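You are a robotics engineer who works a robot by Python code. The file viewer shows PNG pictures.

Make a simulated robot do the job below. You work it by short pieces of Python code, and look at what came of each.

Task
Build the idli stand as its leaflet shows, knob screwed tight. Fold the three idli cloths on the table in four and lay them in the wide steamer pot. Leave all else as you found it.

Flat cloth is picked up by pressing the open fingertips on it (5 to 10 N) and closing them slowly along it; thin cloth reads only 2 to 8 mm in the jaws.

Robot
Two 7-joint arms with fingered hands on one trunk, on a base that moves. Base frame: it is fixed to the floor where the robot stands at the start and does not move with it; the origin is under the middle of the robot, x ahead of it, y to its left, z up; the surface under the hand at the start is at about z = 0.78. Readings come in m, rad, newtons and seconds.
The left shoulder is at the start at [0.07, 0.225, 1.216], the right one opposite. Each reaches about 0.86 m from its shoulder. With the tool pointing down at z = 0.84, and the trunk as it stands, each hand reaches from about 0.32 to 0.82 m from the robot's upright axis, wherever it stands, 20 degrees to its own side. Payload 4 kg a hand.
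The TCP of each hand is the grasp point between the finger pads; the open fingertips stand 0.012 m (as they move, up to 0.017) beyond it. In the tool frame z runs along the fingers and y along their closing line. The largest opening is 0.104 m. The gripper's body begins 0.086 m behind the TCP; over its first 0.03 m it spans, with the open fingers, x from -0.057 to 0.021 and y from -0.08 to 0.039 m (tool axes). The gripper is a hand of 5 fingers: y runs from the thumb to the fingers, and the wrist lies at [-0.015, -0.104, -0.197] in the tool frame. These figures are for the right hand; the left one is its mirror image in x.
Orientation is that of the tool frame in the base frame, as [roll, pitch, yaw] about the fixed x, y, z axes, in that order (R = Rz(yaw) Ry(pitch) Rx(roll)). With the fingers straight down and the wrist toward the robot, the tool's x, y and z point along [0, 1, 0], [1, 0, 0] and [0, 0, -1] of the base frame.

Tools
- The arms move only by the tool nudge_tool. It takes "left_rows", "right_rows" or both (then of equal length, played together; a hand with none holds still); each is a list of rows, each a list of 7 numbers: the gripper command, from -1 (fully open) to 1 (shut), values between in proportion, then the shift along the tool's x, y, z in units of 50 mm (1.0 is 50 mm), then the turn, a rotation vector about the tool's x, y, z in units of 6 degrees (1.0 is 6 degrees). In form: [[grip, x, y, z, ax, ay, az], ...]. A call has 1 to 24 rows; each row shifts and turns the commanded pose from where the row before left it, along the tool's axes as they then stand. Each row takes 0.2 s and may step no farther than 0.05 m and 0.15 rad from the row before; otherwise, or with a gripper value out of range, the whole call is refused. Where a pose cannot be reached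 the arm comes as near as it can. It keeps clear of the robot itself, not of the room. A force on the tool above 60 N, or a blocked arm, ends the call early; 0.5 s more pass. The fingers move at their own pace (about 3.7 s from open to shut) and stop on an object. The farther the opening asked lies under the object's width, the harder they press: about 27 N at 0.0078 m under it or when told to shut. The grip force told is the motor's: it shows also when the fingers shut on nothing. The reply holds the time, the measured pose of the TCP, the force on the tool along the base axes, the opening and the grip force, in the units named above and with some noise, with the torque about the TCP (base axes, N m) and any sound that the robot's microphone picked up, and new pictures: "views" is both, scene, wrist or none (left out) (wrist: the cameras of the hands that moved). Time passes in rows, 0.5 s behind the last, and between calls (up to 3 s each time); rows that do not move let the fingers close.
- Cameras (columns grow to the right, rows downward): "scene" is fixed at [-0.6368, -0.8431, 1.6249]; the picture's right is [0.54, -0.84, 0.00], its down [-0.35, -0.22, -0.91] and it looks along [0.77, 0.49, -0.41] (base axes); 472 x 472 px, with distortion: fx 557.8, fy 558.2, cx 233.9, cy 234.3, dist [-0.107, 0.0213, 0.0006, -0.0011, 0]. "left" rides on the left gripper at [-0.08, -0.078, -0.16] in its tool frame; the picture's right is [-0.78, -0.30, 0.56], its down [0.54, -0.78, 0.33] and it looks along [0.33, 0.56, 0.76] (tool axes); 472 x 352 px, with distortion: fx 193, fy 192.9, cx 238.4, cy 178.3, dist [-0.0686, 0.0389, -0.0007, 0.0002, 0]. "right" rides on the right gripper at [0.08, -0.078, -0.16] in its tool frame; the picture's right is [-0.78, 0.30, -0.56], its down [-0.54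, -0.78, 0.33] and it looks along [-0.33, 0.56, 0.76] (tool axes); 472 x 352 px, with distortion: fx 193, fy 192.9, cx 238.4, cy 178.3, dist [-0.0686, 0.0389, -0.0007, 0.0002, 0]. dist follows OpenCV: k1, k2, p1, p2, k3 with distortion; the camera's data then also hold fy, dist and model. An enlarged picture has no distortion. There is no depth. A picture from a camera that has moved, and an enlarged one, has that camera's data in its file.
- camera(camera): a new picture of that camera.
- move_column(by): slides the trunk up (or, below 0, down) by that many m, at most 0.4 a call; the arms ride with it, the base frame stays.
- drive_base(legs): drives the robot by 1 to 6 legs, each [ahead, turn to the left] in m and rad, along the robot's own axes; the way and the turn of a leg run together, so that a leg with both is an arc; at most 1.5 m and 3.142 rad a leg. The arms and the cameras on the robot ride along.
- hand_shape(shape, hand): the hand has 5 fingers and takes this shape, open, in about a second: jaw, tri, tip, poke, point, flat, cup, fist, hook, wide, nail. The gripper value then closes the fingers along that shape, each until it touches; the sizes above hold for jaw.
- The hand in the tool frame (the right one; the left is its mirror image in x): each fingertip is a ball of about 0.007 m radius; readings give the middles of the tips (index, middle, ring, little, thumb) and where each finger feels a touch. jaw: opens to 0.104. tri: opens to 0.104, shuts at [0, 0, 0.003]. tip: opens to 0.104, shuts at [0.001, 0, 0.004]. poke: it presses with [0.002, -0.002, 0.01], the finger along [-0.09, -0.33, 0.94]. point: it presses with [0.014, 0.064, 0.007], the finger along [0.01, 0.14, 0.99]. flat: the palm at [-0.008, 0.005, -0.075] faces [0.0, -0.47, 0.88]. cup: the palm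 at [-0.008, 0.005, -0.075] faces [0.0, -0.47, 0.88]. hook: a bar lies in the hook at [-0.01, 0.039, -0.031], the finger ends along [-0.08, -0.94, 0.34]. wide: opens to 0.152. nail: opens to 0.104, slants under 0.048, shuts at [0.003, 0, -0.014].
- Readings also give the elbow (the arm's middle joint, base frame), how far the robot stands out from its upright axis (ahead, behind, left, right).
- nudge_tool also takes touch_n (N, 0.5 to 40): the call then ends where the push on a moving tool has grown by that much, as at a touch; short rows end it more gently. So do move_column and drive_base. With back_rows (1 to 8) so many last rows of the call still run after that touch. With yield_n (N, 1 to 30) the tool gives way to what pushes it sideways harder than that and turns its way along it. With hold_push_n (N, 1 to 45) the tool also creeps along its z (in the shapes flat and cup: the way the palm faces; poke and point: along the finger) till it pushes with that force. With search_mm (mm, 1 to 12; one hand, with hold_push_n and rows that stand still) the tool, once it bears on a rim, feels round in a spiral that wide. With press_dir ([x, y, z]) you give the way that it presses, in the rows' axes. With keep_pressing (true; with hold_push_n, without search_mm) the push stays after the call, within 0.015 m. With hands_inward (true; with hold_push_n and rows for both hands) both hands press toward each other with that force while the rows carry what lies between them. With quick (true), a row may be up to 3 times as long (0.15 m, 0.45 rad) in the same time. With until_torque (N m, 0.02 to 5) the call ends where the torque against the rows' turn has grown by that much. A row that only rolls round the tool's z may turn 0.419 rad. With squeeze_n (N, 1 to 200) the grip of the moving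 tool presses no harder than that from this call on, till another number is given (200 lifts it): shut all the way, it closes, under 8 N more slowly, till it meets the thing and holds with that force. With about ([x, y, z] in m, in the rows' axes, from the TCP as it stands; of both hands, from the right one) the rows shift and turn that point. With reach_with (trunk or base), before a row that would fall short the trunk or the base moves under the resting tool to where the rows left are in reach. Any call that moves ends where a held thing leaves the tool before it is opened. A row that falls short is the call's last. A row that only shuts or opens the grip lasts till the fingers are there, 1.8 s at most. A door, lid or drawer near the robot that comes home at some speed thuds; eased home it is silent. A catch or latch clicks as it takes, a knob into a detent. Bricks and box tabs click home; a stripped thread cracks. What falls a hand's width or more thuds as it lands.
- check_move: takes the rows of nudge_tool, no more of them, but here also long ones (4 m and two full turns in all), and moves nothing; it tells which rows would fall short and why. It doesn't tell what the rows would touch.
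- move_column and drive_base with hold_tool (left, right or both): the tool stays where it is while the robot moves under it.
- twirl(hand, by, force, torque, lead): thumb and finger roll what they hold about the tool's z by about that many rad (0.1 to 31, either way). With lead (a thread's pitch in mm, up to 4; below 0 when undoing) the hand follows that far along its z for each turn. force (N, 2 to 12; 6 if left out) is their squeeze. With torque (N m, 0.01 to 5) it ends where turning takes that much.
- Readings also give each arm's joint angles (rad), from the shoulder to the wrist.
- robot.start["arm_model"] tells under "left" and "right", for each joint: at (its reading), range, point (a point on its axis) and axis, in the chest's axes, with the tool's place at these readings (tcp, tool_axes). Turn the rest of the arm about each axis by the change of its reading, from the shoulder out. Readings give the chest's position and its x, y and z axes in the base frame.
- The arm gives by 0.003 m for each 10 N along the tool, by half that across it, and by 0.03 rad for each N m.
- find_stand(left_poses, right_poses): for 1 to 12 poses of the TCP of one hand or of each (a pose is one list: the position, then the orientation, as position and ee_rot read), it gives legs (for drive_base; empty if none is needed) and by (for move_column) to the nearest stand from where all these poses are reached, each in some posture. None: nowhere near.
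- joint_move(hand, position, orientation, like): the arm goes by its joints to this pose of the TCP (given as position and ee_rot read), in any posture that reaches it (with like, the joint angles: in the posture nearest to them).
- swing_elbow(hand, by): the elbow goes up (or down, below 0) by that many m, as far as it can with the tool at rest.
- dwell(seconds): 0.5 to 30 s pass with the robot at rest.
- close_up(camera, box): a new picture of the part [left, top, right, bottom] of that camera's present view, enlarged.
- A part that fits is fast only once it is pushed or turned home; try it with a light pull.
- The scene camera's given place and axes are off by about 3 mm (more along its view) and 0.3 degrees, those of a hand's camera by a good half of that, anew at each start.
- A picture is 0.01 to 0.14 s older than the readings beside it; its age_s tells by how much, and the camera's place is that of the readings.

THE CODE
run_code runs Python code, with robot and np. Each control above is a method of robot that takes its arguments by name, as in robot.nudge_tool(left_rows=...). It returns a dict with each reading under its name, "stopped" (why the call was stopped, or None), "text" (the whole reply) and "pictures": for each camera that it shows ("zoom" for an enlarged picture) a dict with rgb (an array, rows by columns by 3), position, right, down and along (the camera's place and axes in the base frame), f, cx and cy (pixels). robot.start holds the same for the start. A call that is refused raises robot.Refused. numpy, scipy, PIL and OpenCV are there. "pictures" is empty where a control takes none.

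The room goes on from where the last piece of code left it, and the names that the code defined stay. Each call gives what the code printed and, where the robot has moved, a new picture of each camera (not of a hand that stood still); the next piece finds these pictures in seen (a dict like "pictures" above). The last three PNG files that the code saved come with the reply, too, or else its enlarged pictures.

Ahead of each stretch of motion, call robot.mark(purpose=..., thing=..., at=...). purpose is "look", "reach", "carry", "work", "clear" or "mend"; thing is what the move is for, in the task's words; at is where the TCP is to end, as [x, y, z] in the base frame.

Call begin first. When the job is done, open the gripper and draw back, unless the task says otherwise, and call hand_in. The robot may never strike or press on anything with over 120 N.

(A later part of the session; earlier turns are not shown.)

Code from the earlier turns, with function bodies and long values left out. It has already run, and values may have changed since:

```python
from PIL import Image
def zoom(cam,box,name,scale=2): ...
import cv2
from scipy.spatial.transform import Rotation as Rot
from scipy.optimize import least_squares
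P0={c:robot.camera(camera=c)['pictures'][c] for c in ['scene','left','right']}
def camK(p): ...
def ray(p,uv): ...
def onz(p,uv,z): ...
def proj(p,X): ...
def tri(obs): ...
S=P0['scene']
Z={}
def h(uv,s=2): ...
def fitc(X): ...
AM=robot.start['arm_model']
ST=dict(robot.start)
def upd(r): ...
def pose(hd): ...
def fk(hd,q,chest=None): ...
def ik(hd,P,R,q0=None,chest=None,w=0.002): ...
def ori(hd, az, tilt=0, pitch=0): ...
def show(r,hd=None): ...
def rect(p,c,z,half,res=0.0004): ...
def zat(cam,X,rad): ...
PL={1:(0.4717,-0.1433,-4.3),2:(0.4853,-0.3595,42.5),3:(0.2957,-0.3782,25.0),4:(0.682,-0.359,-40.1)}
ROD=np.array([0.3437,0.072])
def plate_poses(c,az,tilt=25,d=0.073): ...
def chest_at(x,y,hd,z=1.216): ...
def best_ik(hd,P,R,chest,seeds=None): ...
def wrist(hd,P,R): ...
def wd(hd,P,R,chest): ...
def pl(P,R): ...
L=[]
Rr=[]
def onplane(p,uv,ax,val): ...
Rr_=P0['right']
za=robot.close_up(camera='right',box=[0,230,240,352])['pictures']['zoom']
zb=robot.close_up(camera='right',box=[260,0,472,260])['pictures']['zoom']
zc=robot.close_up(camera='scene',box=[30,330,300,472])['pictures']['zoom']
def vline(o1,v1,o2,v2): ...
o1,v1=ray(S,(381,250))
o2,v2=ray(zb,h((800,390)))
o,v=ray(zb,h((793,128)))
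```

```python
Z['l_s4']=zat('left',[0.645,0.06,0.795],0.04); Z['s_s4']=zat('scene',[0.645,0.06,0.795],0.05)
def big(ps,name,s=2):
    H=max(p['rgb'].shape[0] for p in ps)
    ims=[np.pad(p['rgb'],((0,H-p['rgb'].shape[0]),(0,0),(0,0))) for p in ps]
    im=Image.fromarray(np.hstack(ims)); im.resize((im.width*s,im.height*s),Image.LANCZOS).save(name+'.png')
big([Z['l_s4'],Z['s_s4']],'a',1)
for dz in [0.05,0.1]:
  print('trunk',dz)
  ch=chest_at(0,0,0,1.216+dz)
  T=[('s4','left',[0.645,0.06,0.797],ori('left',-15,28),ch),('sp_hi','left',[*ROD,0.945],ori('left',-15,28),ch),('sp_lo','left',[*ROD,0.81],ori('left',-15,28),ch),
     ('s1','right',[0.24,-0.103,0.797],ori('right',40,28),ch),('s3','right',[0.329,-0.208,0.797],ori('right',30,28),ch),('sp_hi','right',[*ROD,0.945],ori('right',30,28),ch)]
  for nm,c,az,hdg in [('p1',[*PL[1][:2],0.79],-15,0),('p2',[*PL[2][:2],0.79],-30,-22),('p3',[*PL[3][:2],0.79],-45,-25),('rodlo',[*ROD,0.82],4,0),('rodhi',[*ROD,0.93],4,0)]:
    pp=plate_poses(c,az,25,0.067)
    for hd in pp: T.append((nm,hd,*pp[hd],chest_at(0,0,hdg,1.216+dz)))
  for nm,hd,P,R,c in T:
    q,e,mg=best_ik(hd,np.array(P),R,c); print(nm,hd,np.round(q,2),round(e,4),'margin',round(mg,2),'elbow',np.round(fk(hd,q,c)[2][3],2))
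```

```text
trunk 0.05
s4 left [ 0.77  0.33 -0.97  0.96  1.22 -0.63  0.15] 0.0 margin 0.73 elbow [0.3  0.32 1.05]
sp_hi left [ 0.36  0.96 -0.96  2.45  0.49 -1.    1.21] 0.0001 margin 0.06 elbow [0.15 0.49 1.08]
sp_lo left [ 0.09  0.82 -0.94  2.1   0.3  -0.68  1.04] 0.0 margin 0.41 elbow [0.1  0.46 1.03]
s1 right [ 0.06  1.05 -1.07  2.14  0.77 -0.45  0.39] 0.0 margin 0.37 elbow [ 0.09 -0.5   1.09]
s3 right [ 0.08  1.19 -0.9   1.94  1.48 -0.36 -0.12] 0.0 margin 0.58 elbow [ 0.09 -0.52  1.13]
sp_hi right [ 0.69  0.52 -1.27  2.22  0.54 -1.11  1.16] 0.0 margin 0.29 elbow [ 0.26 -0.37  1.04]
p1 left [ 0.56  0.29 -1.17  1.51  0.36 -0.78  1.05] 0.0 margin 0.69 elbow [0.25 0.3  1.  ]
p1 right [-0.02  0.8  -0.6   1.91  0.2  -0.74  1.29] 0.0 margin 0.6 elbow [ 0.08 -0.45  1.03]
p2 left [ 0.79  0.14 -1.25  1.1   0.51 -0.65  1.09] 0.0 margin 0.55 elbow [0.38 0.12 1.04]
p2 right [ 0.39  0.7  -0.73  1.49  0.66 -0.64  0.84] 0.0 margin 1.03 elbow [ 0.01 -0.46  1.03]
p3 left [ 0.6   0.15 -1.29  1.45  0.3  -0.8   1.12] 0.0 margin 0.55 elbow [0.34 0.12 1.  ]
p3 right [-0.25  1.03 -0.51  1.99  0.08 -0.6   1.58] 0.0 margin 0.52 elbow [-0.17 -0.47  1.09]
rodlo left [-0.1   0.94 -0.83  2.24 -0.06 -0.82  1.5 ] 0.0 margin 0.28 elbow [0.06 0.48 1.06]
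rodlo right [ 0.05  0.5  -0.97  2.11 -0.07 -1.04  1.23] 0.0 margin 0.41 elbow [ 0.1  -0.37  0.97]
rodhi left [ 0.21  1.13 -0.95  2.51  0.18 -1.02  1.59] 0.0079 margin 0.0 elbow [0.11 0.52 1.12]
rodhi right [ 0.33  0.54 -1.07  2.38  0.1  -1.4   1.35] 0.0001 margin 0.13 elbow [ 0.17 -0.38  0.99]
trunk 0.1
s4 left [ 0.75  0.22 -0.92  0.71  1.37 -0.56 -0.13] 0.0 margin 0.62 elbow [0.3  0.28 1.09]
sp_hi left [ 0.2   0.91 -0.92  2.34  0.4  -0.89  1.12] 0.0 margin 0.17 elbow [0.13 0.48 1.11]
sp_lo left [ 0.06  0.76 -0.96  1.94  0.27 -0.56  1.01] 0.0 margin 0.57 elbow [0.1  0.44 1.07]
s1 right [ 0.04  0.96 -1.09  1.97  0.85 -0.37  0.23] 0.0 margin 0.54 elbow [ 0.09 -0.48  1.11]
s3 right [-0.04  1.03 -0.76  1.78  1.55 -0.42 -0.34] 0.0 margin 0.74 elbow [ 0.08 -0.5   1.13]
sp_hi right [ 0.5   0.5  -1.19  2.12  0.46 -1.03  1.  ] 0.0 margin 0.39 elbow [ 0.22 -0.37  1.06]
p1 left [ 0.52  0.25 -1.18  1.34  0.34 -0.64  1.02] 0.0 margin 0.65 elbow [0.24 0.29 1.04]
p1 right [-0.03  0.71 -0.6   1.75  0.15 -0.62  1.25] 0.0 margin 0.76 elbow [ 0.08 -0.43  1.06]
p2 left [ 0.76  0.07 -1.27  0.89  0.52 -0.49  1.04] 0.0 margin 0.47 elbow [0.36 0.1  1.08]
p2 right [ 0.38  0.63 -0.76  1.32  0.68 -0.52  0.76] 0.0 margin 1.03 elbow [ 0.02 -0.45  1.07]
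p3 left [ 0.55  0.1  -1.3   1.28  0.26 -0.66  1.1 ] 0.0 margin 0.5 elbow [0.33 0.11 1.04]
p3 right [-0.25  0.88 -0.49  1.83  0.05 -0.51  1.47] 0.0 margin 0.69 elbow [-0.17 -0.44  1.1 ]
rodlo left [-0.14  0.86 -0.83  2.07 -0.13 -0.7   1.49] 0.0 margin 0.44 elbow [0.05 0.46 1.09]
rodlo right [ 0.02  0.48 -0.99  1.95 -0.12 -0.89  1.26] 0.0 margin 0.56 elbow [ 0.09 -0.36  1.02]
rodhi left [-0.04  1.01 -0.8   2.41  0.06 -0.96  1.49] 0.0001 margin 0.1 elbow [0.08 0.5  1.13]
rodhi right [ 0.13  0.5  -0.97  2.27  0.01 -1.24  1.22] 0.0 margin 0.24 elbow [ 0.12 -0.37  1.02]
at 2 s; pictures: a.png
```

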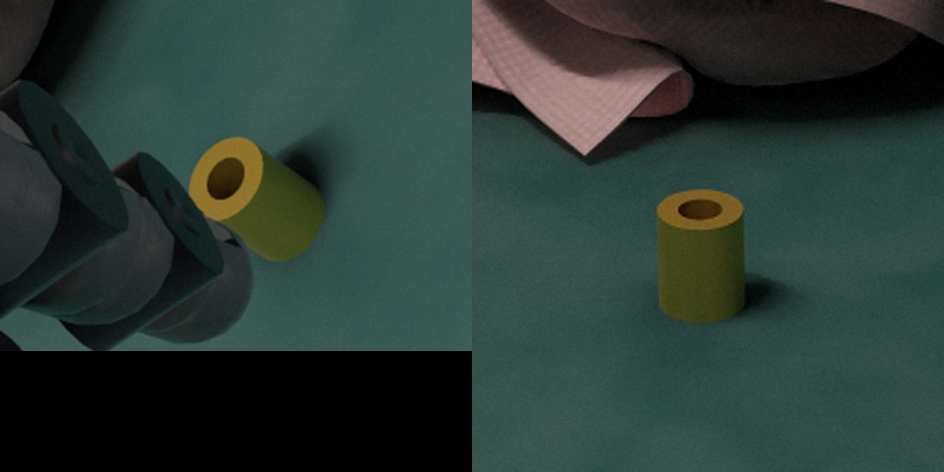

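```python
from scipy.spatial.transform import Slerp
from scipy.interpolate import PchipInterpolator
X,e=tri([(Z['l_s4'],(225.5,178)),(Z['s_s4'],(699.5-472,209))]);print('s4',X,e)
S4=onz(Z['l_s4'],(225.5,178),0.804); print(S4)
CMD={hd:pose(hd) for hd in('left','right')}; GR={'left':-1.,'right':-1.}
def g_of(o): return float(np.clip(1-o/0.052,-1,1))
def rows_from(P,R,poses,grips):
    rows=[]
    for (P2,R2),g in zip(poses,grips):
        rows.append([float(g)]+list(map(float,R.T@(P2-P)/0.05))+list(map(float,Rot.from_matrix(R.T@R2).as_rotvec()/np.radians(6))))
        P,R=P2,R2
    return rows
def curve(P,R,wps,rnd=0.03):
    # polyline with rounded corners; returns f(s), s in 0..1, and its length in rows at full speed
    Ps=[np.array(P,float)]+[np.array(w[0],float) for w in wps]; Rs=[R]
    for w in wps: Rs.append(w[1] if w[1] is not None else Rs[-1])
    seg=[max(np.linalg.norm(Ps[i+1]-Ps[i]),Rot.from_matrix(Rs[i].T@Rs[i+1]).magnitude()/3,1e-5) for i in range(len(wps))]
    k=np.r_[0,np.cumsum(seg)]; sl=Slerp(k,Rot.from_matrix(np.array(Rs))); Pa=np.array(Ps)
    def lin(s): return np.array([np.interp(s,k,Pa[:,j]) for j in range(3)])
    def f(u):
        s=min(max(u*k[-1],0),k[-1]); p=lin(s)
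        for i in range(1,len(k)-1):
            b=min(rnd,seg[i-1]/2,seg[i]/2)
            if abs(s-k[i])<b:
                t=(s-k[i]+b)/(2*b); p=(1-t)**2*lin(k[i]-b)+2*t*(1-t)*Pa[i]+t*t*lin(k[i]+b)
        return p,sl(s).as_matrix()
    return f,k[-1]
def ease(n,a=0.25):
    t=(np.arange(n)+0.5)/n; v=np.minimum(1,np.minimum(t,1-t)/a)*0.8+0.2
    return np.cumsum(v)/v.sum()
def plan(tg,step=0.04,n=None,src='meas',rnd=0.03):
    fs={}
    for hd,wps in tg.items():
        P,R=pose(hd) if src=='meas' else CMD[hd]
        fs[hd]=(P,R)+curve(P,R,wps,rnd)
    L=max(v[3] for v in fs.values())
    if n is None:
        n=1
        while np.diff(np.r_[0,ease(n)]).max()*L>step: n+=1
    return {hd:(v[0],v[1],[v[2](u) for u in ease(n)]) for hd,v in fs.items()},n
def run(pln,n,grip=None,hold=0,check=False,views='none',**kw):
    rows={}
    for hd,(P,R,ps) in pln.items():
        g=(grip or {}).get(hd,GR[hd]); gs=list(g) if np.ndim(g) else [g]*n
        rows[hd]=rows_from(P,R,ps,gs)+[[float(gs[-1]),0,0,0,0,0,0]]*hold
    N=n+hold
    if check: 
        for i in range(0,min(N,24),24): print(robot.check_move(**{hd+'_rows':v[i:i+24] for hd,v in rows.items()})['text'])
        return
    nc=-(-N//24); cut=[round(N*i/nc) for i in range(nc+1)]
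    for a,b in zip(cut,cut[1:]):
        r=upd(robot.nudge_tool(**{hd+'_rows':v[a:b] for hd,v in rows.items()},views=views,**kw))
        for hd,v in rows.items():
            GR[hd]=v[b-1][0]; P,R=CMD[hd]
            for w in v[a:b]:
                P=P+R@np.array(w[1:4])*0.05; R=R@Rot.from_rotvec(np.array(w[4:])*np.radians(6)).as_matrix()
            CMD[hd]=(P,R)
            if r['stopped']: CMD[hd]=pose(hd)
        if r['stopped']: print('STOPPED',r['stopped']); break
    return r
def go(tg,grip=None,step=0.04,n=None,src='meas',rnd=0.03,**kw):
    pln,n=plan(tg,step,n,src,rnd); return run(pln,n,grip,**kw)
def dev(hd):
    P,R=pose(hd); return np.round((P-CMD[hd][0])*1000,1),np.round(Rot.from_matrix(R@CMD[hd][1].T).as_rotvec(),4)
def column(by,**kw):
    r=upd(robot.move_column(by=by,**kw))
    for hd in CMD: CMD[hd]=pose(hd)
    return r
robot.mark(purpose='reach',thing='spacer',at=[*S4[:2],0.797])
upd(robot.hand_shape(shape='tip',hand='right'))
r=column(0.1); show(r)
tg={'left':[([0.56,0.055,0.93],ori('left',-10,24)),([S4[0]-0.01,S4[1],0.85],ori('left',-15,28))],
    'right':[([0.43,-0.25,0.92],ori('right',-10,25))]}
go(tg,grip={'left':g_of(0.045)},check=True)
```

```text
s4 [0.6365 0.0568 0.8053] [[1.2, -5.9], [-5.0, 1.6]]
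[0.6366 0.0581 0.804 ]
t 4.5 stopped None
left pos [0.4413, 0.0023, 1.0507] rot [-3.142, -0.002, 1.571] F [0.0, 0.8, -1.3] T [-0.3, -0.23, -0.1] open 0.104 ff 0.0 elbow [0.233, 0.212, 1.029] q [0.475, 0.003, -0.791, 2.135, -0.131, -2.007, 0.728]
right pos [0.3325, -0.387, 1.096] rot [-3.14, -0.002, 1.573] F [-0.7, -2.1, -0.9] T [0.24, -0.18, 0.08] open 0.097 ff 0.1 elbow [0.019, -0.491, 1.505] q [0.332, 2.251, -0.867, 2.508, 0.749, -0.363, 1.286]
every row is in reach
left fingertips at the last pose, as now bent (base frame): [[0.682, 0.042, 0.849], [0.63, 0.088, 0.888], [0.632, 0.106, 0.887], [0.634, 0.119, 0.887], [0.568, 0.073, 0.849]]
right fingertips at the last pose, as now bent (base frame): [[0.487, -0.259, 0.919], [0.421, -0.276, 0.96], [0.415, -0.293, 0.96], [0.412, -0.306, 0.962], [0.372, -0.239, 0.92]]
at 5 s; pictures: scene, right, left
```

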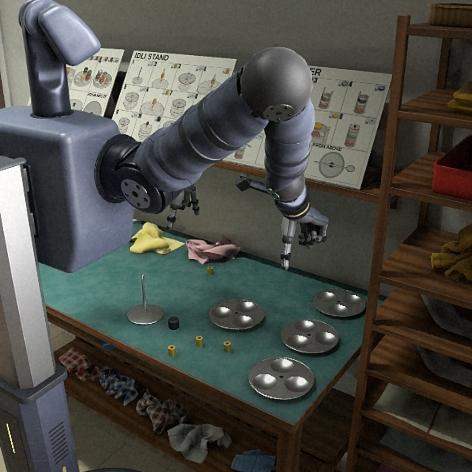

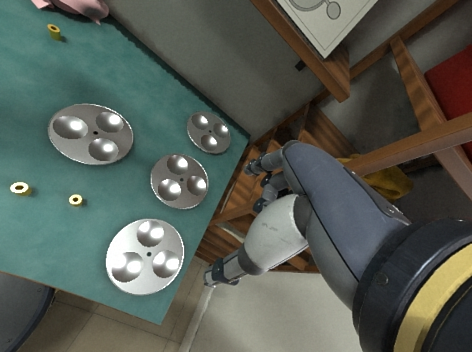

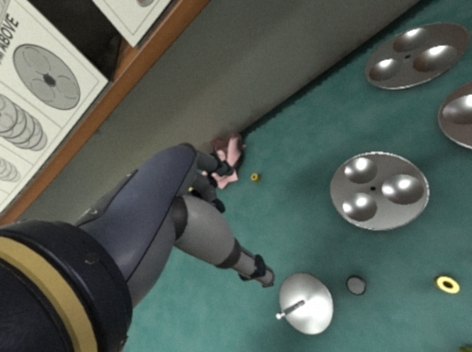

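```python
from scipy.ndimage import map_coordinates, gaussian_filter
OBS=[]; MONT=[]
CORR={c:np.zeros(6) for c in('left','right','scene')}
def fix(p,cam,c=None):
    c=CORR[cam] if c is None else c
    R=np.array([p['right'],p['down'],p['along']],float); u,_,vt=np.linalg.svd(R); R=u@vt
    q=dict(p); q['position']=np.array(p['position'])+R.T@c[:3]
    R2=Rot.from_rotvec(c[3:]).as_matrix()@R
    q['right'],q['down'],q['along']=R2; return q
def zat(cam,X,rad,minpx=0):
    p=fix(robot.camera(camera=cam)['pictures'][cam],cam)
    X=np.array(X,float); pts=X+np.array([[np.cos(a)*rad,np.sin(a)*rad,0] for a in np.linspace(0,6.28,16)]+[[0,0,rad*.5],[0,0,-rad*.5]])
    if (X-p['position'])@p['along']<0.02: return None
    uv=proj(p,pts); H,W=p['rgb'].shape[:2]; c=proj(p,X)
    if not(3<c[0]<W-3 and 3<c[1]<H-3): return None
    lo=np.minimum(uv.min(0),c-minpx/2);hi=np.maximum(uv.max(0),c+minpx/2)
    box=[max(0,lo[0]),max(0,lo[1]),min(W,hi[0]),min(H,hi[1])]
    return robot.close_up(camera=cam,box=[int(round(b)) for b in box])['pictures']['zoom']
def findc(p,X,r,sign=1,search=0.004,chan=None,fixr=False):
    res=r/40; half=r*1.5+search; im=rect(p,X[:2],X[2],half,res); n=im.shape[0]
    g=im.astype(float); g=g.mean(2) if chan is None else g[...,chan]; g=gaussian_filter(np.log(g+12),1.5)
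    a=np.linspace(0,2*np.pi,72,endpoint=False); ca,sa=np.cos(a),np.sin(a); c0=(n-1)/2
    S_=int(search/res); st=max(1,S_//20); oy,ox=np.mgrid[-S_:S_+1:st,-S_:S_+1:st]
    def sm(rr): return map_coordinates(g,[c0+oy.ravel()[:,None]+rr*sa,c0+ox.ravel()[:,None]+rr*ca],order=1)
    d=sm(44)-sm(36); d=np.abs(d) if sign==0 else d*sign
    i=np.argmax(np.clip(d,-0.3,0.3).sum(1)); c=np.array([c0+ox.ravel()[i],c0+oy.ravel()[i]]); R_=40.
    for w in (8,5):
        rr=R_+np.arange(-w,w+.01,0.25)
        pr=map_coordinates(gaussian_filter(im.astype(float).mean(2) if chan is None else im[...,chan].astype(float),1.2),[c[1]+sa[:,None]*rr,c[0]+ca[:,None]*rr],order=1)
        d=np.gradient(pr,axis=1); d=np.abs(d) if sign==0 else d*sign
        k=d.argmax(1); E=c+np.c_[ca,sa]*rr[k][:,None]; ok=(k>0)&(k<len(rr)-1)&(d.max(1)>0.15*np.median(d.max(1)))
        if ok.sum()<15: break
        s=least_squares(lambda v:np.r_[np.linalg.norm(E[ok]-v[:2],axis=1)-v[2],(v[2]-40)*(5 if fixr else 0.0)],[*c,R_],loss='cauchy',f_scale=0.7); c=s.x[:2];R_=s.x[2]
    inl=np.mean(ok&(np.abs(np.linalg.norm(E-c,axis=1)-R_)<1.5))
    Y=np.array([X[0]-(c[1]-c0)*res,X[1]-(c[0]-c0)*res,X[2]])
    v=im.copy(); cv2.circle(v,(int(c[0]*16),int(c[1]*16)),int(R_*16),(255,0,0),1,cv2.LINE_AA,4)
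    return Y,R_*res,inl,cv2.resize(v,(200,200),interpolation=cv2.INTER_AREA)
LM={'s1':[0.2406,-0.1027,0.804],'s2':[0.3102,-0.1366,0.804],'s3':[0.3284,-0.2077,0.804],'s4':[0.6366,0.058,0.804],
    'p1':[0.4717,-0.1433,0.7955],'p2':[0.4853,-0.3595,0.7955],'p3':[0.296,-0.3785,0.7955],'p4':[0.682,-0.359,0.7955],'rod':[0.3435,0.0717,0.9122],'knob':[0.3412,-0.0296,0.807]}
LM={k:np.array(v) for k,v in LM.items()}
FE={'s':(0.0046,1,0),'p':(0.0047,1,None),'r':(0.003,0,None),'k':(0.012,0,None)}
def look(cams,names,store=True,mininl=0.6,search=0.004,out='m',pic=None):
    M=[];res={}
    for cam in cams:
        for nm in names:
            X=LM[nm]; r,sg,ch=FE[nm[0]]
            p=pic if pic is not None else zat(cam,X,r*2+0.008,minpx=70 if cam=='scene' else 56)
            if p is None: continue
            q=fix(p,cam); Y,rr,inl,v=findc(q,X,r,sg,search,ch)
            good=inl>=mininl
            cv2.putText(v,'%s %s %.2f%s'%(cam[0],nm,inl,'' if good else ' X'),(3,14),0,0.5,(255,255,255),1); M.append(v)
            if good:
                o=dict(cam=cam,nm=nm,p={k:w for k,w in p.items() if k!='rgb'},uv=proj(q,Y),t=ST['time_s']); res[cam,nm]=(Y,o)
                if store: OBS.append(o)
                print(cam,nm,Y,'d_mm',np.round((Y-X)[:2]*1000,1),'r %.2f inl %.2f'%(rr*1000,inl))
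    if M:
        while len(M)%6 and len(M)>6: M.append(np.zeros_like(M[0]))
        Image.fromarray(np.vstack([np.hstack(M[i:i+6]) for i in range(0,len(M),6)])).save(out+'.png')
    return res
# stored start pictures first
t_=ST['time_s']; ST['time_s']=0
for k in (1,2,3,4): look(['right'],['p%d'%k],pic=Z['r_P%d'%k],out='x')
look(['right'],['s3'],pic=Z['r_sp'],out='x'); look(['left'],['rod','knob'],pic=Z['l_base'],out='x'); look(['left'],['s4'],pic=Z['l_s4'],out='y')
ST['time_s']=t_
_=look(['left','right','scene'],list(LM))
```

```text
right p1 [ 0.4705 -0.1439  0.7955] d_mm [-1.2 -0.6] r 4.65 inl 1.00
right p2 [ 0.484  -0.3593  0.7955] d_mm [-1.3  0.2] r 4.67 inl 1.00
right p3 [ 0.2951 -0.3781  0.7955] d_mm [-0.9  0.4] r 4.65 inl 1.00
right p4 [ 0.6797 -0.3588  0.7955] d_mm [-2.3  0.2] r 4.65 inl 0.99
right s3 [ 0.3278 -0.2062  0.804 ] d_mm [-0.6  1.5] r 4.54 inl 1.00
left rod [0.3434 0.0721 0.9122] d_mm [-0.1  0.4] r 3.05 inl 0.97
left knob [ 0.3411 -0.0285  0.807 ] d_mm [-0.1  1.1] r 11.73 inl 1.00
left s4 [0.6366 0.0582 0.804 ] d_mm [0.  0.2] r 4.55 inl 1.00
left s2 [ 0.3108 -0.1344  0.804 ] d_mm [0.6 2.2] r 4.52 inl 1.00
left s4 [0.6374 0.0585 0.804 ] d_mm [0.8 0.5] r 4.43 inl 1.00
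left p1 [ 0.4713 -0.1447  0.7955] d_mm [-0.4 -1.4] r 4.59 inl 1.00
left p4 [ 0.6787 -0.3585  0.7955] d_mm [-3.3  0.5] r 4.58 inl 0.97
left rod [0.3435 0.0726 0.9122] d_mm [0.  0.9] r 3.06 inl 1.00
left knob [ 0.3412 -0.0286  0.807 ] d_mm [-0.  1.] r 11.72 inl 1.00
right s2 [ 0.3087 -0.1338  0.804 ] d_mm [-1.5  2.8] r 4.57 inl 1.00
right s3 [ 0.3278 -0.2064  0.804 ] d_mm [-0.6  1.3] r 4.55 inl 1.00
right s4 [0.6372 0.0609 0.804 ] d_mm [0.6 2.9] r 4.60 inl 0.99
right p1 [ 0.4703 -0.144   0.7955] d_mm [-1.4 -0.7] r 4.67 inl 1.00
right p2 [ 0.4839 -0.3592  0.7955] d_mm [-1.4  0.3] r 4.69 inl 1.00
right p3 [ 0.2951 -0.3781  0.7955] d_mm [-0.9  0.4] r 4.67 inl 1.00
right p4 [ 0.6793 -0.3588  0.7955] d_mm [-2.7  0.2] r 4.63 inl 1.00
scene s1 [ 0.2407 -0.1023  0.804 ] d_mm [0.1 0.4] r 4.59 inl 1.00
scene s2 [ 0.3102 -0.1365  0.804 ] d_mm [0.  0.1] r 4.60 inl 0.97
scene s3 [ 0.329  -0.2089  0.804 ] d_mm [ 0.6 -1.2] r 4.59 inl 1.00
scene s4 [0.6398 0.0578 0.804 ] d_mm [ 3.2 -0.2] r 4.60 inl 0.89
scene p1 [ 0.4716 -0.147   0.7955] d_mm [-0.1 -3.7] r 4.65 inl 0.99
scene p2 [ 0.4839 -0.3622  0.7955] d_mm [-1.4 -2.7] r 4.66 inl 1.00
scene p3 [ 0.295  -0.3807  0.7955] d_mm [-1.  -2.2] r 4.68 inl 1.00
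scene p4 [ 0.6794 -0.3621  0.7955] d_mm [-2.6 -3.1] r 4.66 inl 0.99
scene knob [ 0.3414 -0.03    0.807 ] d_mm [ 0.2 -0.4] r 11.77 inl 0.83
at 36 s; pictures: x.png, y.png, m.png
```

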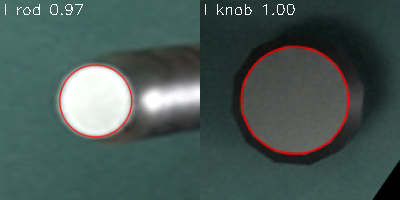

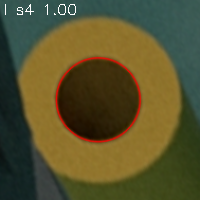

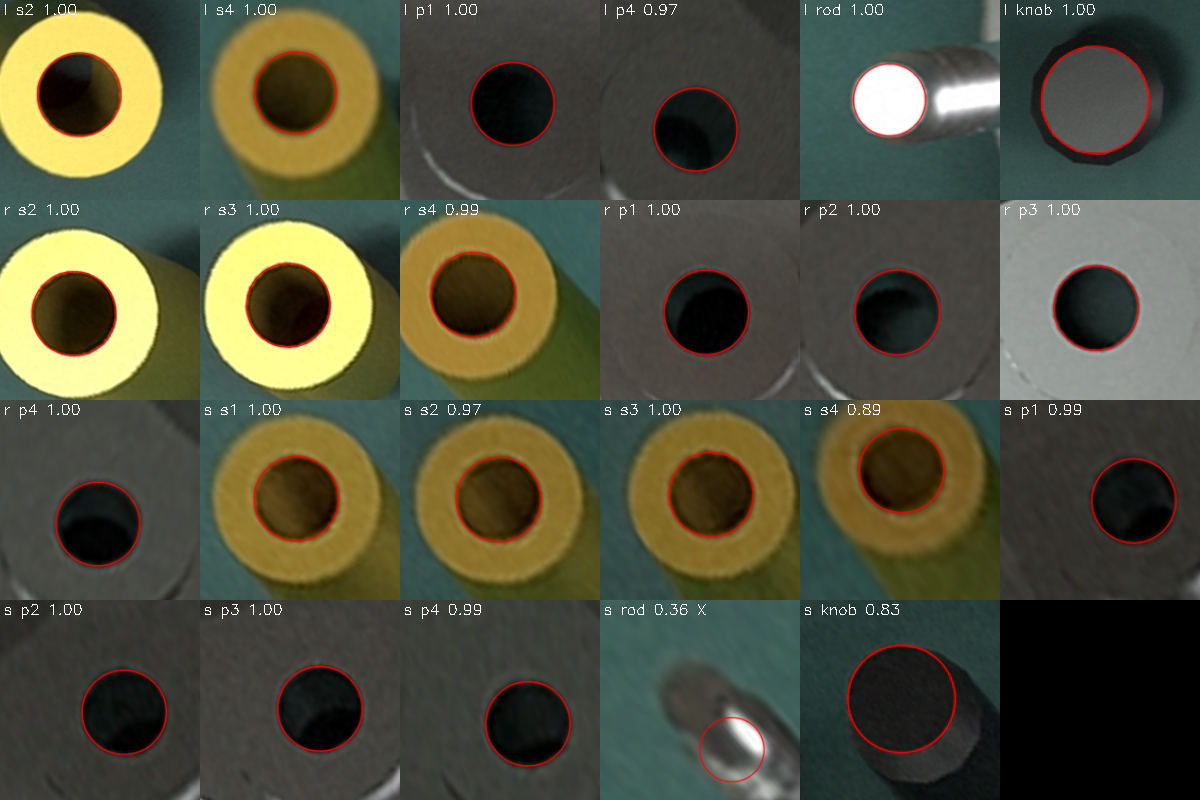

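```python
def ba(verbose=True):
    names=sorted({o['nm'] for o in OBS}); views=sorted({(o['cam'],o['t']) for o in OBS if o['cam']!='scene'})
    cams=['left','right','scene']; nl=len(names)
    pre=[]
    for o in OBS:
        p=o['p']; R=np.array([p['right'],p['down'],p['along']],float); u,_,vt=np.linalg.svd(R); R=u@vt
        d=np.array([(o['uv'][0]-p['cx'])/p['f'],(o['uv'][1]-p['cy'])/p['f'],1]); d/=np.linalg.norm(d)
        pre.append((cams.index(o['cam']),names.index(o['nm']),views.index((o['cam'],o['t'])) if o['cam']!='scene' else -1,np.array(p['position']),R,d))
    def f(x,raw=False):
        C=x[:18].reshape(3,6);L=x[18:18+3*nl].reshape(-1,3);V=x[18+3*nl:].reshape(-1,6); out=[]
        Rc=Rot.from_rotvec(C[:,3:]).as_matrix()
        for ci,li,vi,o,R,d in pre:
            c=R@(L[li]-o)-C[ci,:3]
            if vi>=0: c=c-V[vi,:3]+np.cross(V[vi,3:],c)
            c=Rc[ci]@c; e=c-d*(d@c); out.append(e/(1 if raw else 0.00015+0.0002*np.linalg.norm(c)))
        if raw: return np.array(out)
        out+=[(C[:2]/([.0018]*3+[.003]*3)).ravel(),C[2]/([.003,.003,.006]+[.005]*3),(V/([.0005]*3+[.0008]*3)).ravel()]
        for pf in 'sp':
            z=np.array([L[i,2] for i,n in enumerate(names) if n[0]==pf and len(n)==2])
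            if len(z)>1: out.append((z-z.mean())/0.0002)
        out.append((L-L0).ravel()/0.02)
        return np.concatenate(out)
    L0=np.array([LM[n] for n in names])
    x0=np.r_[np.concatenate([CORR[c] for c in cams]),L0.ravel(),np.zeros(6*len(views))]
    s=least_squares(f,x0,x_scale=1e-3,loss='soft_l1',f_scale=2)
    cov=np.linalg.inv(s.jac.T@s.jac); sd=np.sqrt(np.diag(cov))
    for i,c in enumerate(cams): CORR[c]=s.x[6*i:6*i+6]
    for i,n in enumerate(names): LM[n]=s.x[18+3*i:21+3*i]
    if verbose:
        for i,c in enumerate(cams): print(c,np.round(CORR[c]*1000,1),'+-',np.round(sd[6*i:6*i+6]*1000,1))
        for i,n in enumerate(names): print(n,LM[n],'+-',np.round(sd[18+3*i:21+3*i]*1000,1))
        e=np.linalg.norm(f(s.x,True),axis=1)*1000; print('res mm rms %.2f max %.2f'%(np.sqrt((e**2).mean()),e.max()))
ba()
tg={'left':[([0.56,0.055,0.93],ori('left',-10,24)),([LM['s4'][0]-0.008,LM['s4'][1],0.85],ori('left',-15,28))],
    'right':[([0.43,-0.25,0.92],ori('right',-10,25))]}
r=go(tg,grip={'left':g_of(0.045),'right':g_of(0.095)}); show(r); print(dev('left'),dev('right')); print(r['left_fingertips'],r['right_fingertips'])
_=look(['left','right'],list(LM))
```

```text
left [-0.4  0.2 -1.1  0.6  0.2  0.3] +- [1.4 1.4 1.4 2.1 2.3 1.9]
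right [-0.3  0.2  1.7  0.9 -0.3 -0.6] +- [1.3 1.4 1.4 1.9 1.9 1.8]
scene [-0.5 -1.7 -0.   1.6  1.2  1.5] +- [2.3 2.1 4.5 1.3 1.7 2. ]
knob [ 0.3402 -0.0281  0.8058] +- [1.5 1.6 2.1]
p1 [ 0.4711 -0.1449  0.794 ] +- [1.6 1.5 2. ]
p2 [ 0.4844 -0.3601  0.794 ] +- [1.7 1.5 2. ]
p3 [ 0.2956 -0.3787  0.794 ] +- [1.4 1.5 2. ]
p4 [ 0.6798 -0.3598  0.794 ] +- [2.2 1.7 2. ]
rod [0.3424 0.0738 0.911 ] +- [1.5 2.  2.5]
s1 [ 0.2399 -0.1006  0.8028] +- [1.6 1.6 2. ]
s2 [ 0.3096 -0.1345  0.8027] +- [1.5 1.4 2. ]
s3 [ 0.3285 -0.2071  0.8028] +- [1.5 1.4 2. ]
s4 [0.6379 0.0595 0.8028] +- [2.2 1.9 2. ]
res mm rms 0.06 max 0.15
t 40.5 stopped None
left pos [0.6295, 0.0595, 0.8506] rot [-3.138, 0.492, 1.311] F [0.1, -3.2, 1.0] T [0.16, -0.04, 0.17] open 0.0449 ff 0.0 elbow [0.264, 0.287, 1.0559] q [0.588, 0.22, -0.553, 1.063, 0.918, -0.829, 0.065]
right pos [0.4295, -0.2491, 0.9204] rot [-3.14, -0.431, 1.394] F [-0.6, -2.7, -0.6] T [0.65, -0.04, 0.18] open 0.0934 ff 0.0 elbow [0.113, -0.535, 1.21] q [0.279, 1.267, -0.951, 2.142, 0.304, -0.644, 1.595]
   left joints allow a turn about the tool's z of [0.698, -1.745]
   right joints allow a turn about the tool's z of [2.094, -0.524]
(array([-0.4, -0. ,  0.6]), array([-0.0024,  0.0039,  0.0003])) (array([-0.5,  0.9,  0.4]), array([-0.005 ,  0.0024, -0.0016]))
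[[0.0006, 0.0309, 0.0037], [0.0089, -0.0039, -0.0466], [0.0251, -0.0061, -0.0554], [0.0376, -0.0082, -0.0622], [0.0002, -0.0316, 0.0023]] [[0.0001, 0.0537, 0.004], [-0.0086, -0.0041, -0.0467], [-0.0248, -0.0081, -0.0561], [-0.0361, -0.0079, -0.0607], [-0.0002, -0.055, 0.003]]
left s4 [0.6372 0.0598 0.8028] d_mm [-0.7  0.2] r 4.57 inl 1.00
left p4 [ 0.6797 -0.359   0.794 ] d_mm [-0.   0.8] r 4.66 inl 0.90
right s2 [ 0.3091 -0.135   0.8027] d_mm [-0.5 -0.5] r 4.60 inl 1.00
right s3 [ 0.3281 -0.2078  0.8028] d_mm [-0.3 -0.7] r 4.58 inl 1.00
right s4 [0.638  0.0597 0.8028] d_mm [0.2 0.2] r 4.60 inl 0.99
right p1 [ 0.471  -0.1452  0.794 ] d_mm [-0.1 -0.4] r 4.70 inl 1.00
right p4 [ 0.6801 -0.3607  0.794 ] d_mm [ 0.3 -0.9] r 4.82 inl 0.61
right knob [ 0.3398 -0.0283  0.8058] d_mm [-0.4 -0.2] r 11.77 inl 0.99
at 41 s; pictures: scene, right, left, m.png
```

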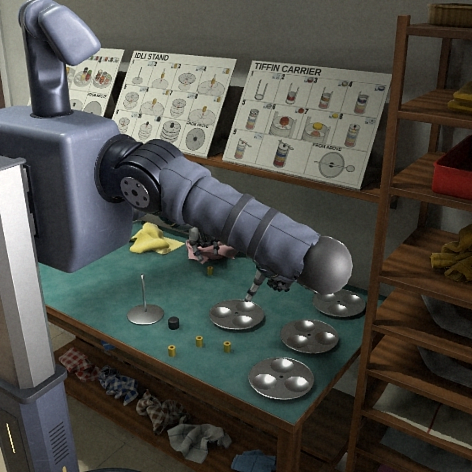

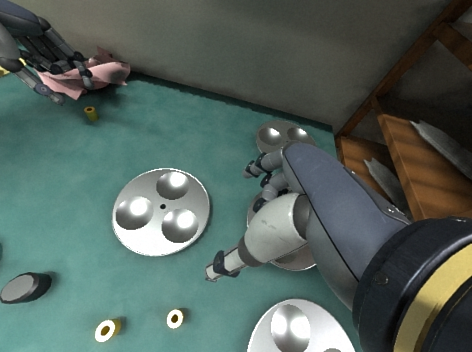

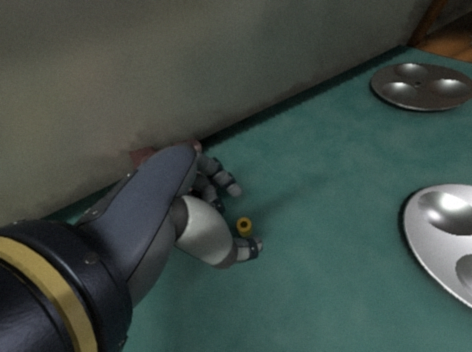

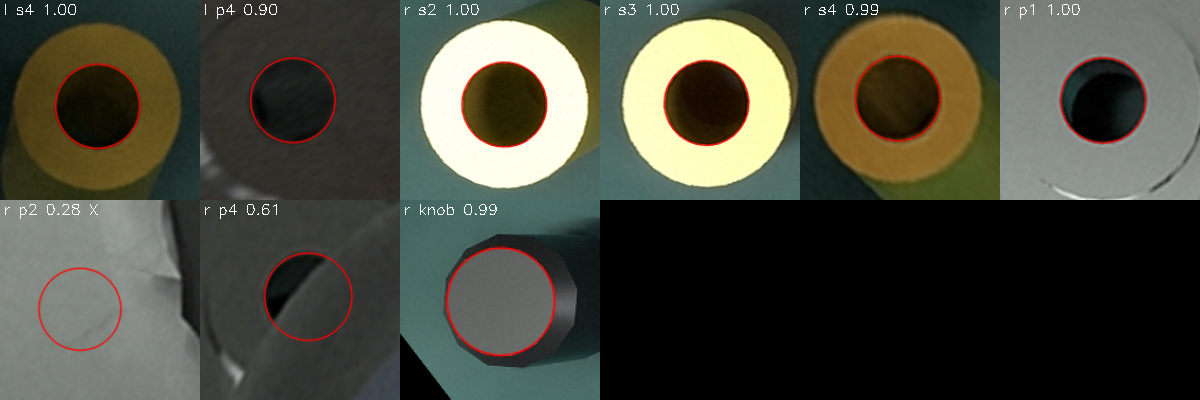

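```python
OBS=[o for o in OBS if not(o['cam']=='right' and o['nm']=='p4' and o['t']>40)]
ba()
def tips(hd):
    P,R=pose(hd); return P+np.array(ST[hd+'_fingertips'])@R.T
def overlay(cam,X,rad,balls=(),circles=(),marks=(),s=2,minpx=0):
    p=zat(cam,X,rad,minpx); q=fix(p,cam)
    im=np.ascontiguousarray(np.array(Image.fromarray(p['rgb']).resize((p['rgb'].shape[1]*s,p['rgb'].shape[0]*s),Image.LANCZOS)))
    def pl_(pts,col): cv2.polylines(im,[np.int32(((proj(q,pts)+0.5)*s-0.5)*16)],True,col,1,cv2.LINE_AA,4)
    a=np.linspace(0,2*np.pi,60)
    for B in balls:
        v=B-q['position']; v/=np.linalg.norm(v); e1=np.cross(v,[0.3,0.5,0.1]);e1/=np.linalg.norm(e1);e2=np.cross(v,e1)
        pl_(B+0.007*(np.outer(np.cos(a),e1)+np.outer(np.sin(a),e2)),(255,0,0))
    for C,r in circles: pl_(np.array(C)+r*np.c_[np.cos(a),np.sin(a),0*a],(0,255,255))
    for m in marks: cv2.drawMarker(im,tuple(np.int32((proj(q,m)+0.5)*s-0.5)),(255,0,255),markerSize=12)
    return im,q
T=tips('left'); s4=LM['s4']
im,_=overlay('left',pose('left')[0],0.045,balls=T[[0,4]],circles=[(s4,0.009),(s4-[0,0,0.022],0.009)]); Image.fromarray(im).save('a.png')
im,_=overlay('right',pose('left')[0]-[0,0,0.02],0.06,balls=T[[0,4]],circles=[(s4,0.009),(s4-[0,0,0.022],0.009)]); Image.fromarray(im).save('b.png')
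im,_=overlay('right',pose('right')[0],0.065,balls=tips('right')[[0,4]]); Image.fromarray(im).save('c.png')
```

```text
left [-0.  -0.2 -0.9  1.8 -0.5  0.1] +- [1.2 1.2 1.1 1.6 1.6 1.8]
right [-0.8  0.8  2.4  0.4 -0.7 -0.5] +- [1.  1.2 1.1 1.5 1.5 1.6]
scene [-0.1 -1.3  0.9  1.7  1.4  1.6] +- [2.2 2.  3.4 1.3 1.4 1.9]
knob [ 0.3399 -0.0285  0.8055] +- [1.3 1.1 1.2]
p1 [ 0.4708 -0.1452  0.7937] +- [1.2 1.  1.2]
p2 [ 0.4842 -0.3602  0.7936] +- [1.2 1.  1.2]
p3 [ 0.2956 -0.3788  0.7936] +- [1.3 1.1 1.2]
p4 [ 0.6795 -0.3599  0.7936] +- [1.4 1.  1.2]
rod [0.3422 0.0734 0.9108] +- [1.3 1.6 2.2]
s1 [ 0.2396 -0.1011  0.8026] +- [1.5 1.3 1.1]
s2 [ 0.3093 -0.135   0.8025] +- [1.3 1.  1.1]
s3 [ 0.3283 -0.2075  0.8026] +- [1.3 1.  1.1]
s4 [0.6372 0.0591 0.8026] +- [1.3 1.2 1.1]
res mm rms 0.06 max 0.13
at 41 s; pictures: a.png, b.png, c.png
```

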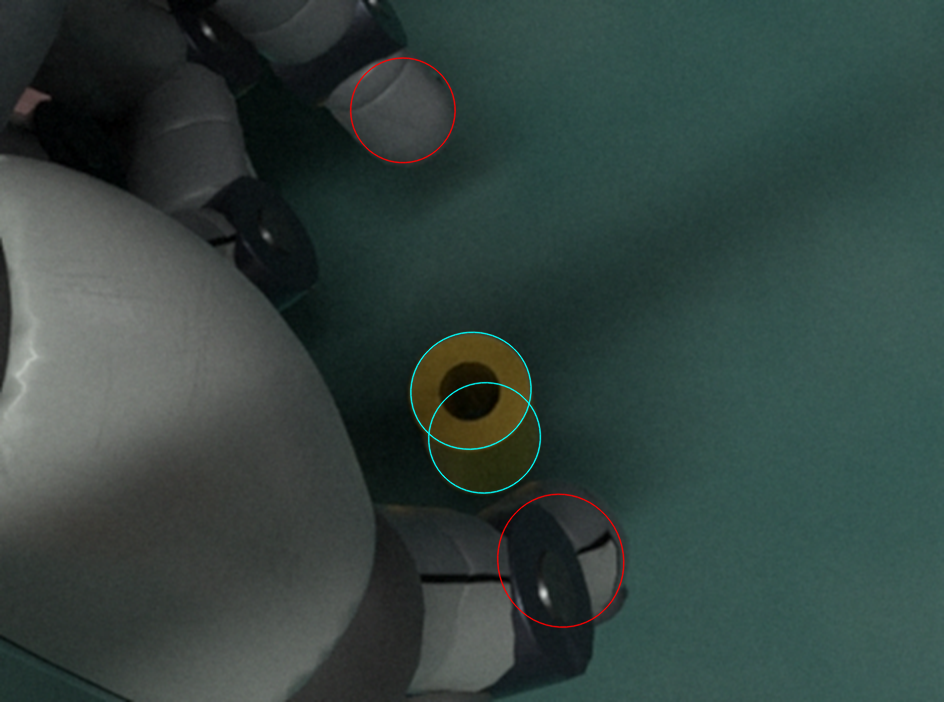

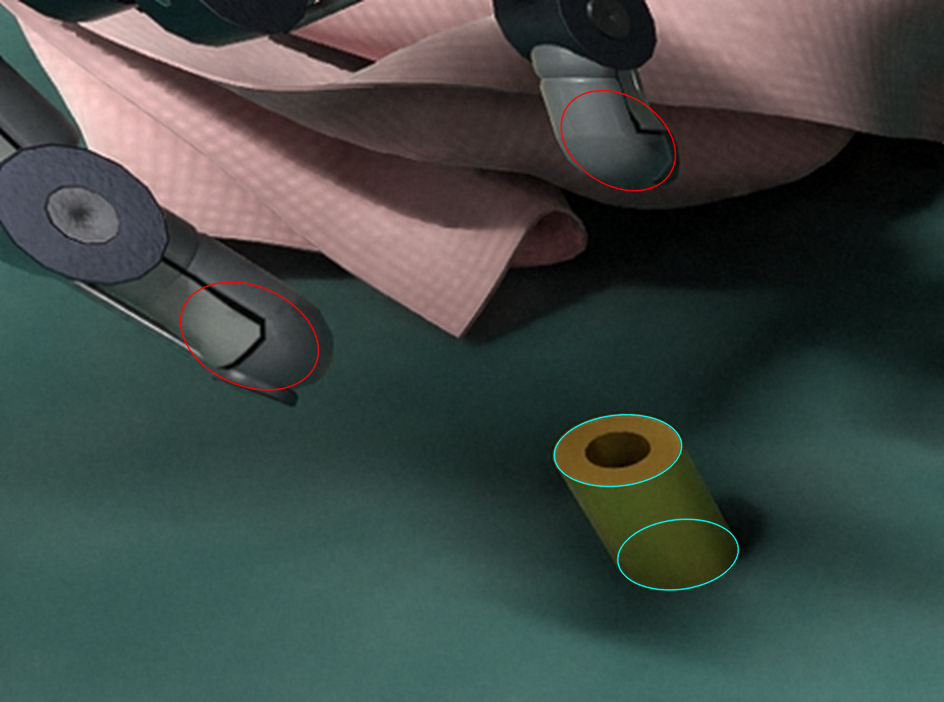

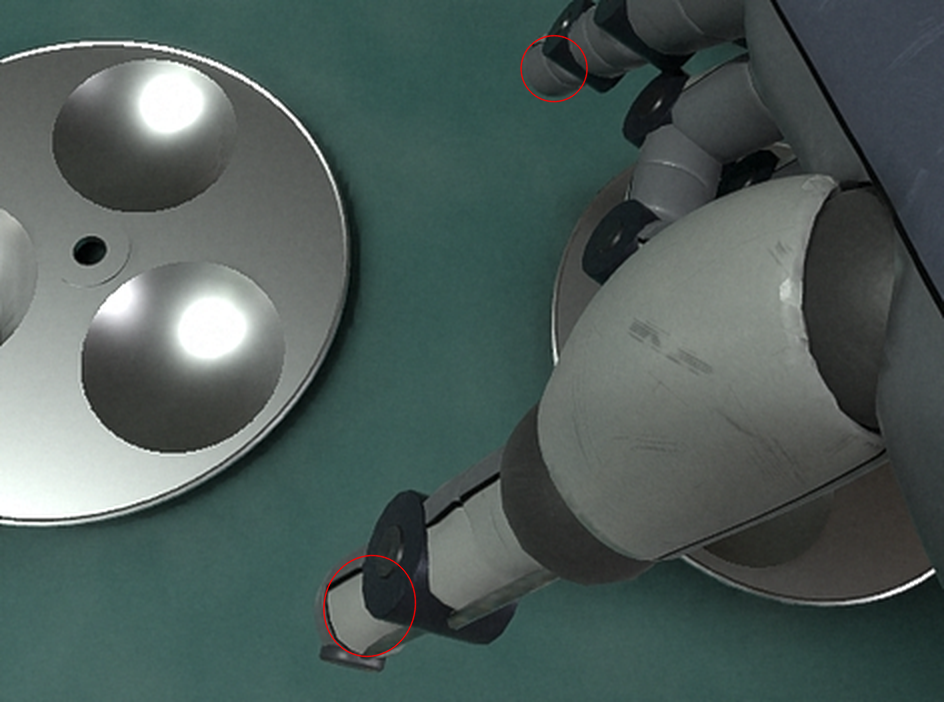

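```python
def tcp_for(X,R,off=(0,0,0.003)): return np.array(X,float)-R@np.array(off)
Rl=ori('left',-15,28)
Pg=tcp_for([*LM['s4'][:2],0.7955],Rl,(0.0004,0,0.003))
r=go({'left':[(Pg+[0,0,0.025],Rl),(Pg,Rl)]},grip={'left':g_of(0.034)},step=0.02); show(r,'left')
print('err',pose('left')[0]-Pg, tips('left')[[0,4]])
look(['left'],['s4'])
r=upd(robot.nudge_tool(left_rows=[[1,0,0,0,0,0,0]]*2,squeeze_n=10,views='none')); GR['left']=1; show(r,'left'); print(r['left_fingertips'])
look(['left','right'],['s4'],store=False)
im,_=overlay('right',pose('left')[0],0.05,circles=[(LM['s4'],0.009),(LM['s4']-[0,0,0.022],0.009)]); Image.fromarray(im).save('b.png')
```

```text
t 41.7 stopped None
left pos [0.6379, 0.06, 0.7982] rot [3.14, 0.487, 1.306] F [-1.1, -1.5, 2.3] T [0.18, -0.15, 0.06] open 0.0343 ff 0.0 elbow [0.277, 0.261, 1.061] q [0.63, 0.14, -0.538, 0.784, 1.031, -0.702, -0.173]
   left joints allow a turn about the tool's z of [0.349, -1.396]
err [ 0.0004 -0.0001 -0.0001] [[0.6612 0.0513 0.7949]
 [0.6136 0.0648 0.7962]]
left s4 [0.6369 0.0593 0.8026] d_mm [-0.4  0.3] r 4.59 inl 1.00
t 43.6 stopped None
left pos [0.6376, 0.0602, 0.7981] rot [3.14, 0.487, 1.308] F [-1.4, -1.7, 2.2] T [0.14, -0.22, 0.1] open 0.0149 ff 10.3 elbow [0.277, 0.261, 1.061] q [0.628, 0.14, -0.538, 0.785, 1.028, -0.702, -0.169]
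   left_mean force [-1.24, -1.52, 2.29]
   left_touch [[-0.0012, 0.0077, 0.0037], None, None, None, [0.0002, -0.0087, 0.0024]]
   right_mean force [-0.65, -2.4, -0.69]
   left joints allow a turn about the tool's z of [0.349, -1.396]
[[-0.0008, 0.0112, 0.0039], [0.0086, -0.0031, -0.0534], [0.0259, -0.0073, -0.0625], [0.0363, -0.0079, -0.0682], [0.0004, -0.0142, 0.0017]]
left s4 [0.6374 0.0596 0.8026] d_mm [0.1 0.5] r 4.59 inl 1.00
right s4 [0.6381 0.0602 0.8026] d_mm [0.8 1.2] r 4.56 inl 1.00
at 44 s; pictures: scene, left, m.png, b.png
```

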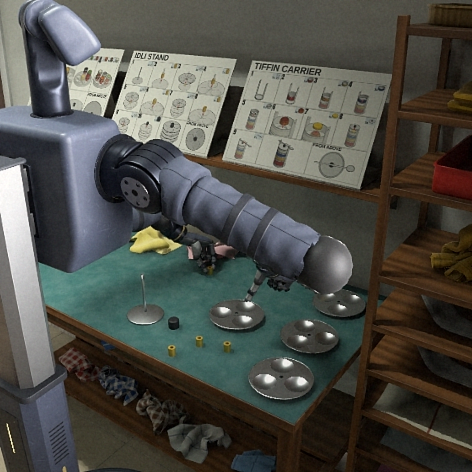

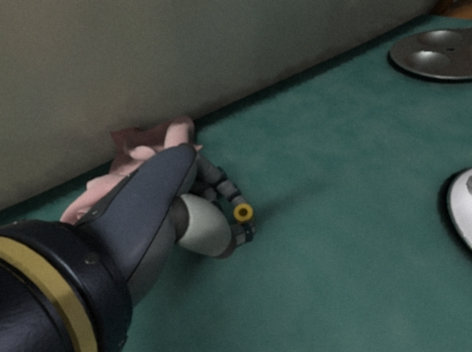

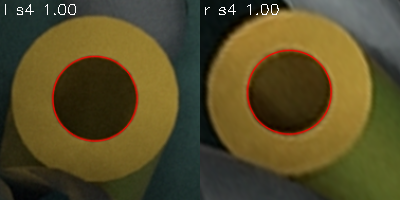

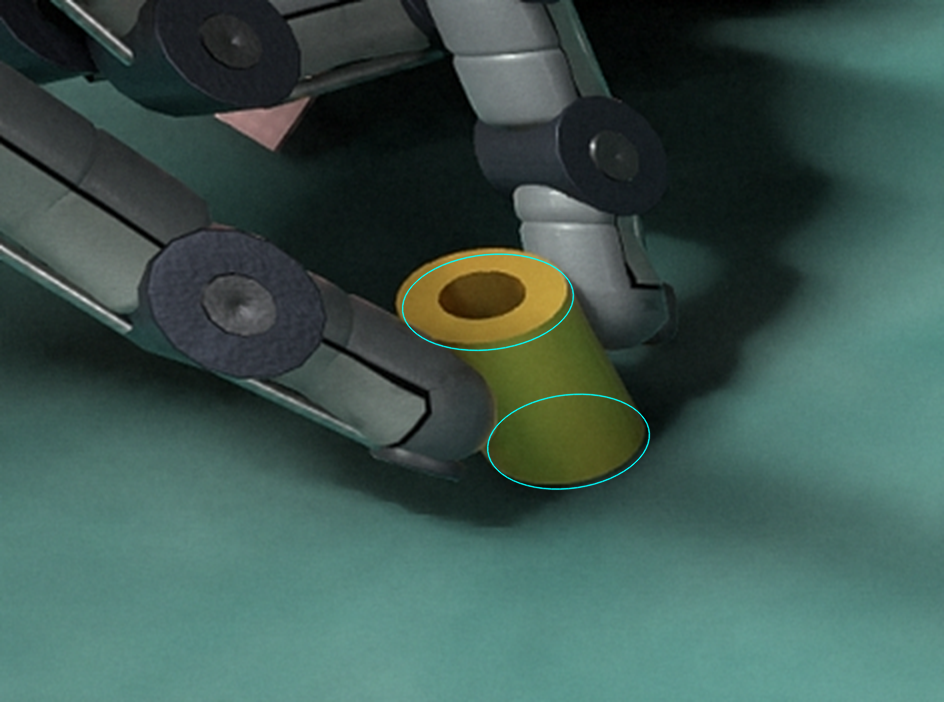

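```python
def to_tool(hd,X): P,R=pose(hd); return R.T@(np.array(X)-P)
def to_base(hd,x): P,R=pose(hd); return P+R@np.array(x)
held=to_tool('left',[0.6375,0.0597,0.8028]); print(held)
robot.mark(purpose='carry',thing='spacer',at=[*LM['rod'][:2],0.81])
top=LM['rod']+[0.012,0.024,0.022+0.012]
Pt=top-Rl@held
P,_=pose('left')
r=go({'left':[(P+[-0.005,0,0.06],Rl),(Pt+[0.08,0.005,0.003],Rl),(Pt,Rl)]},step=0.035); show(r,'left')
LM['sh']=to_base('left',held)
o=look(['left'],['rod']); look(['left','scene'],['sh'],store=False,out='n')
im,_=overlay('scene',LM['rod']+[0,0.01,0.01],0.05,circles=[(LM['sh'],0.009),(LM['sh']-[0,0,0.022],0.009),(LM['rod'],0.003)],minpx=70); Image.fromarray(im).save('b.png')
```

```text
[-0.0026  0.     -0.0039]
t 46.7 stopped None
left pos [0.3537, 0.0982, 0.9402] rot [3.138, 0.487, 1.307] F [-0.1, -0.2, -1.3] T [-0.21, -0.04, -0.04] open 0.0149 ff 10.1 elbow [0.041, 0.418, 1.049] q [-0.176, 0.648, -0.391, 2.309, 0.611, -1.03, 0.597]
   left_touch [[-0.0015, 0.0085, 0.0042], None, None, None, [-0.0013, -0.0092, 0.0019]]
   left joints allow a turn about the tool's z of [3.84, -1.222]
left rod [0.342  0.0739 0.9108] d_mm [-0.2  0.5] r 3.02 inl 0.86
left sh [0.3534 0.0971 0.9449] d_mm [-0.2 -0.6] r 4.58 inl 1.00
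scene sh [0.3541 0.0975 0.9449] d_mm [ 0.5 -0.2] r 4.53 inl 0.65
at 47 s; pictures: scene, left, m.png, n.png, b.png
```

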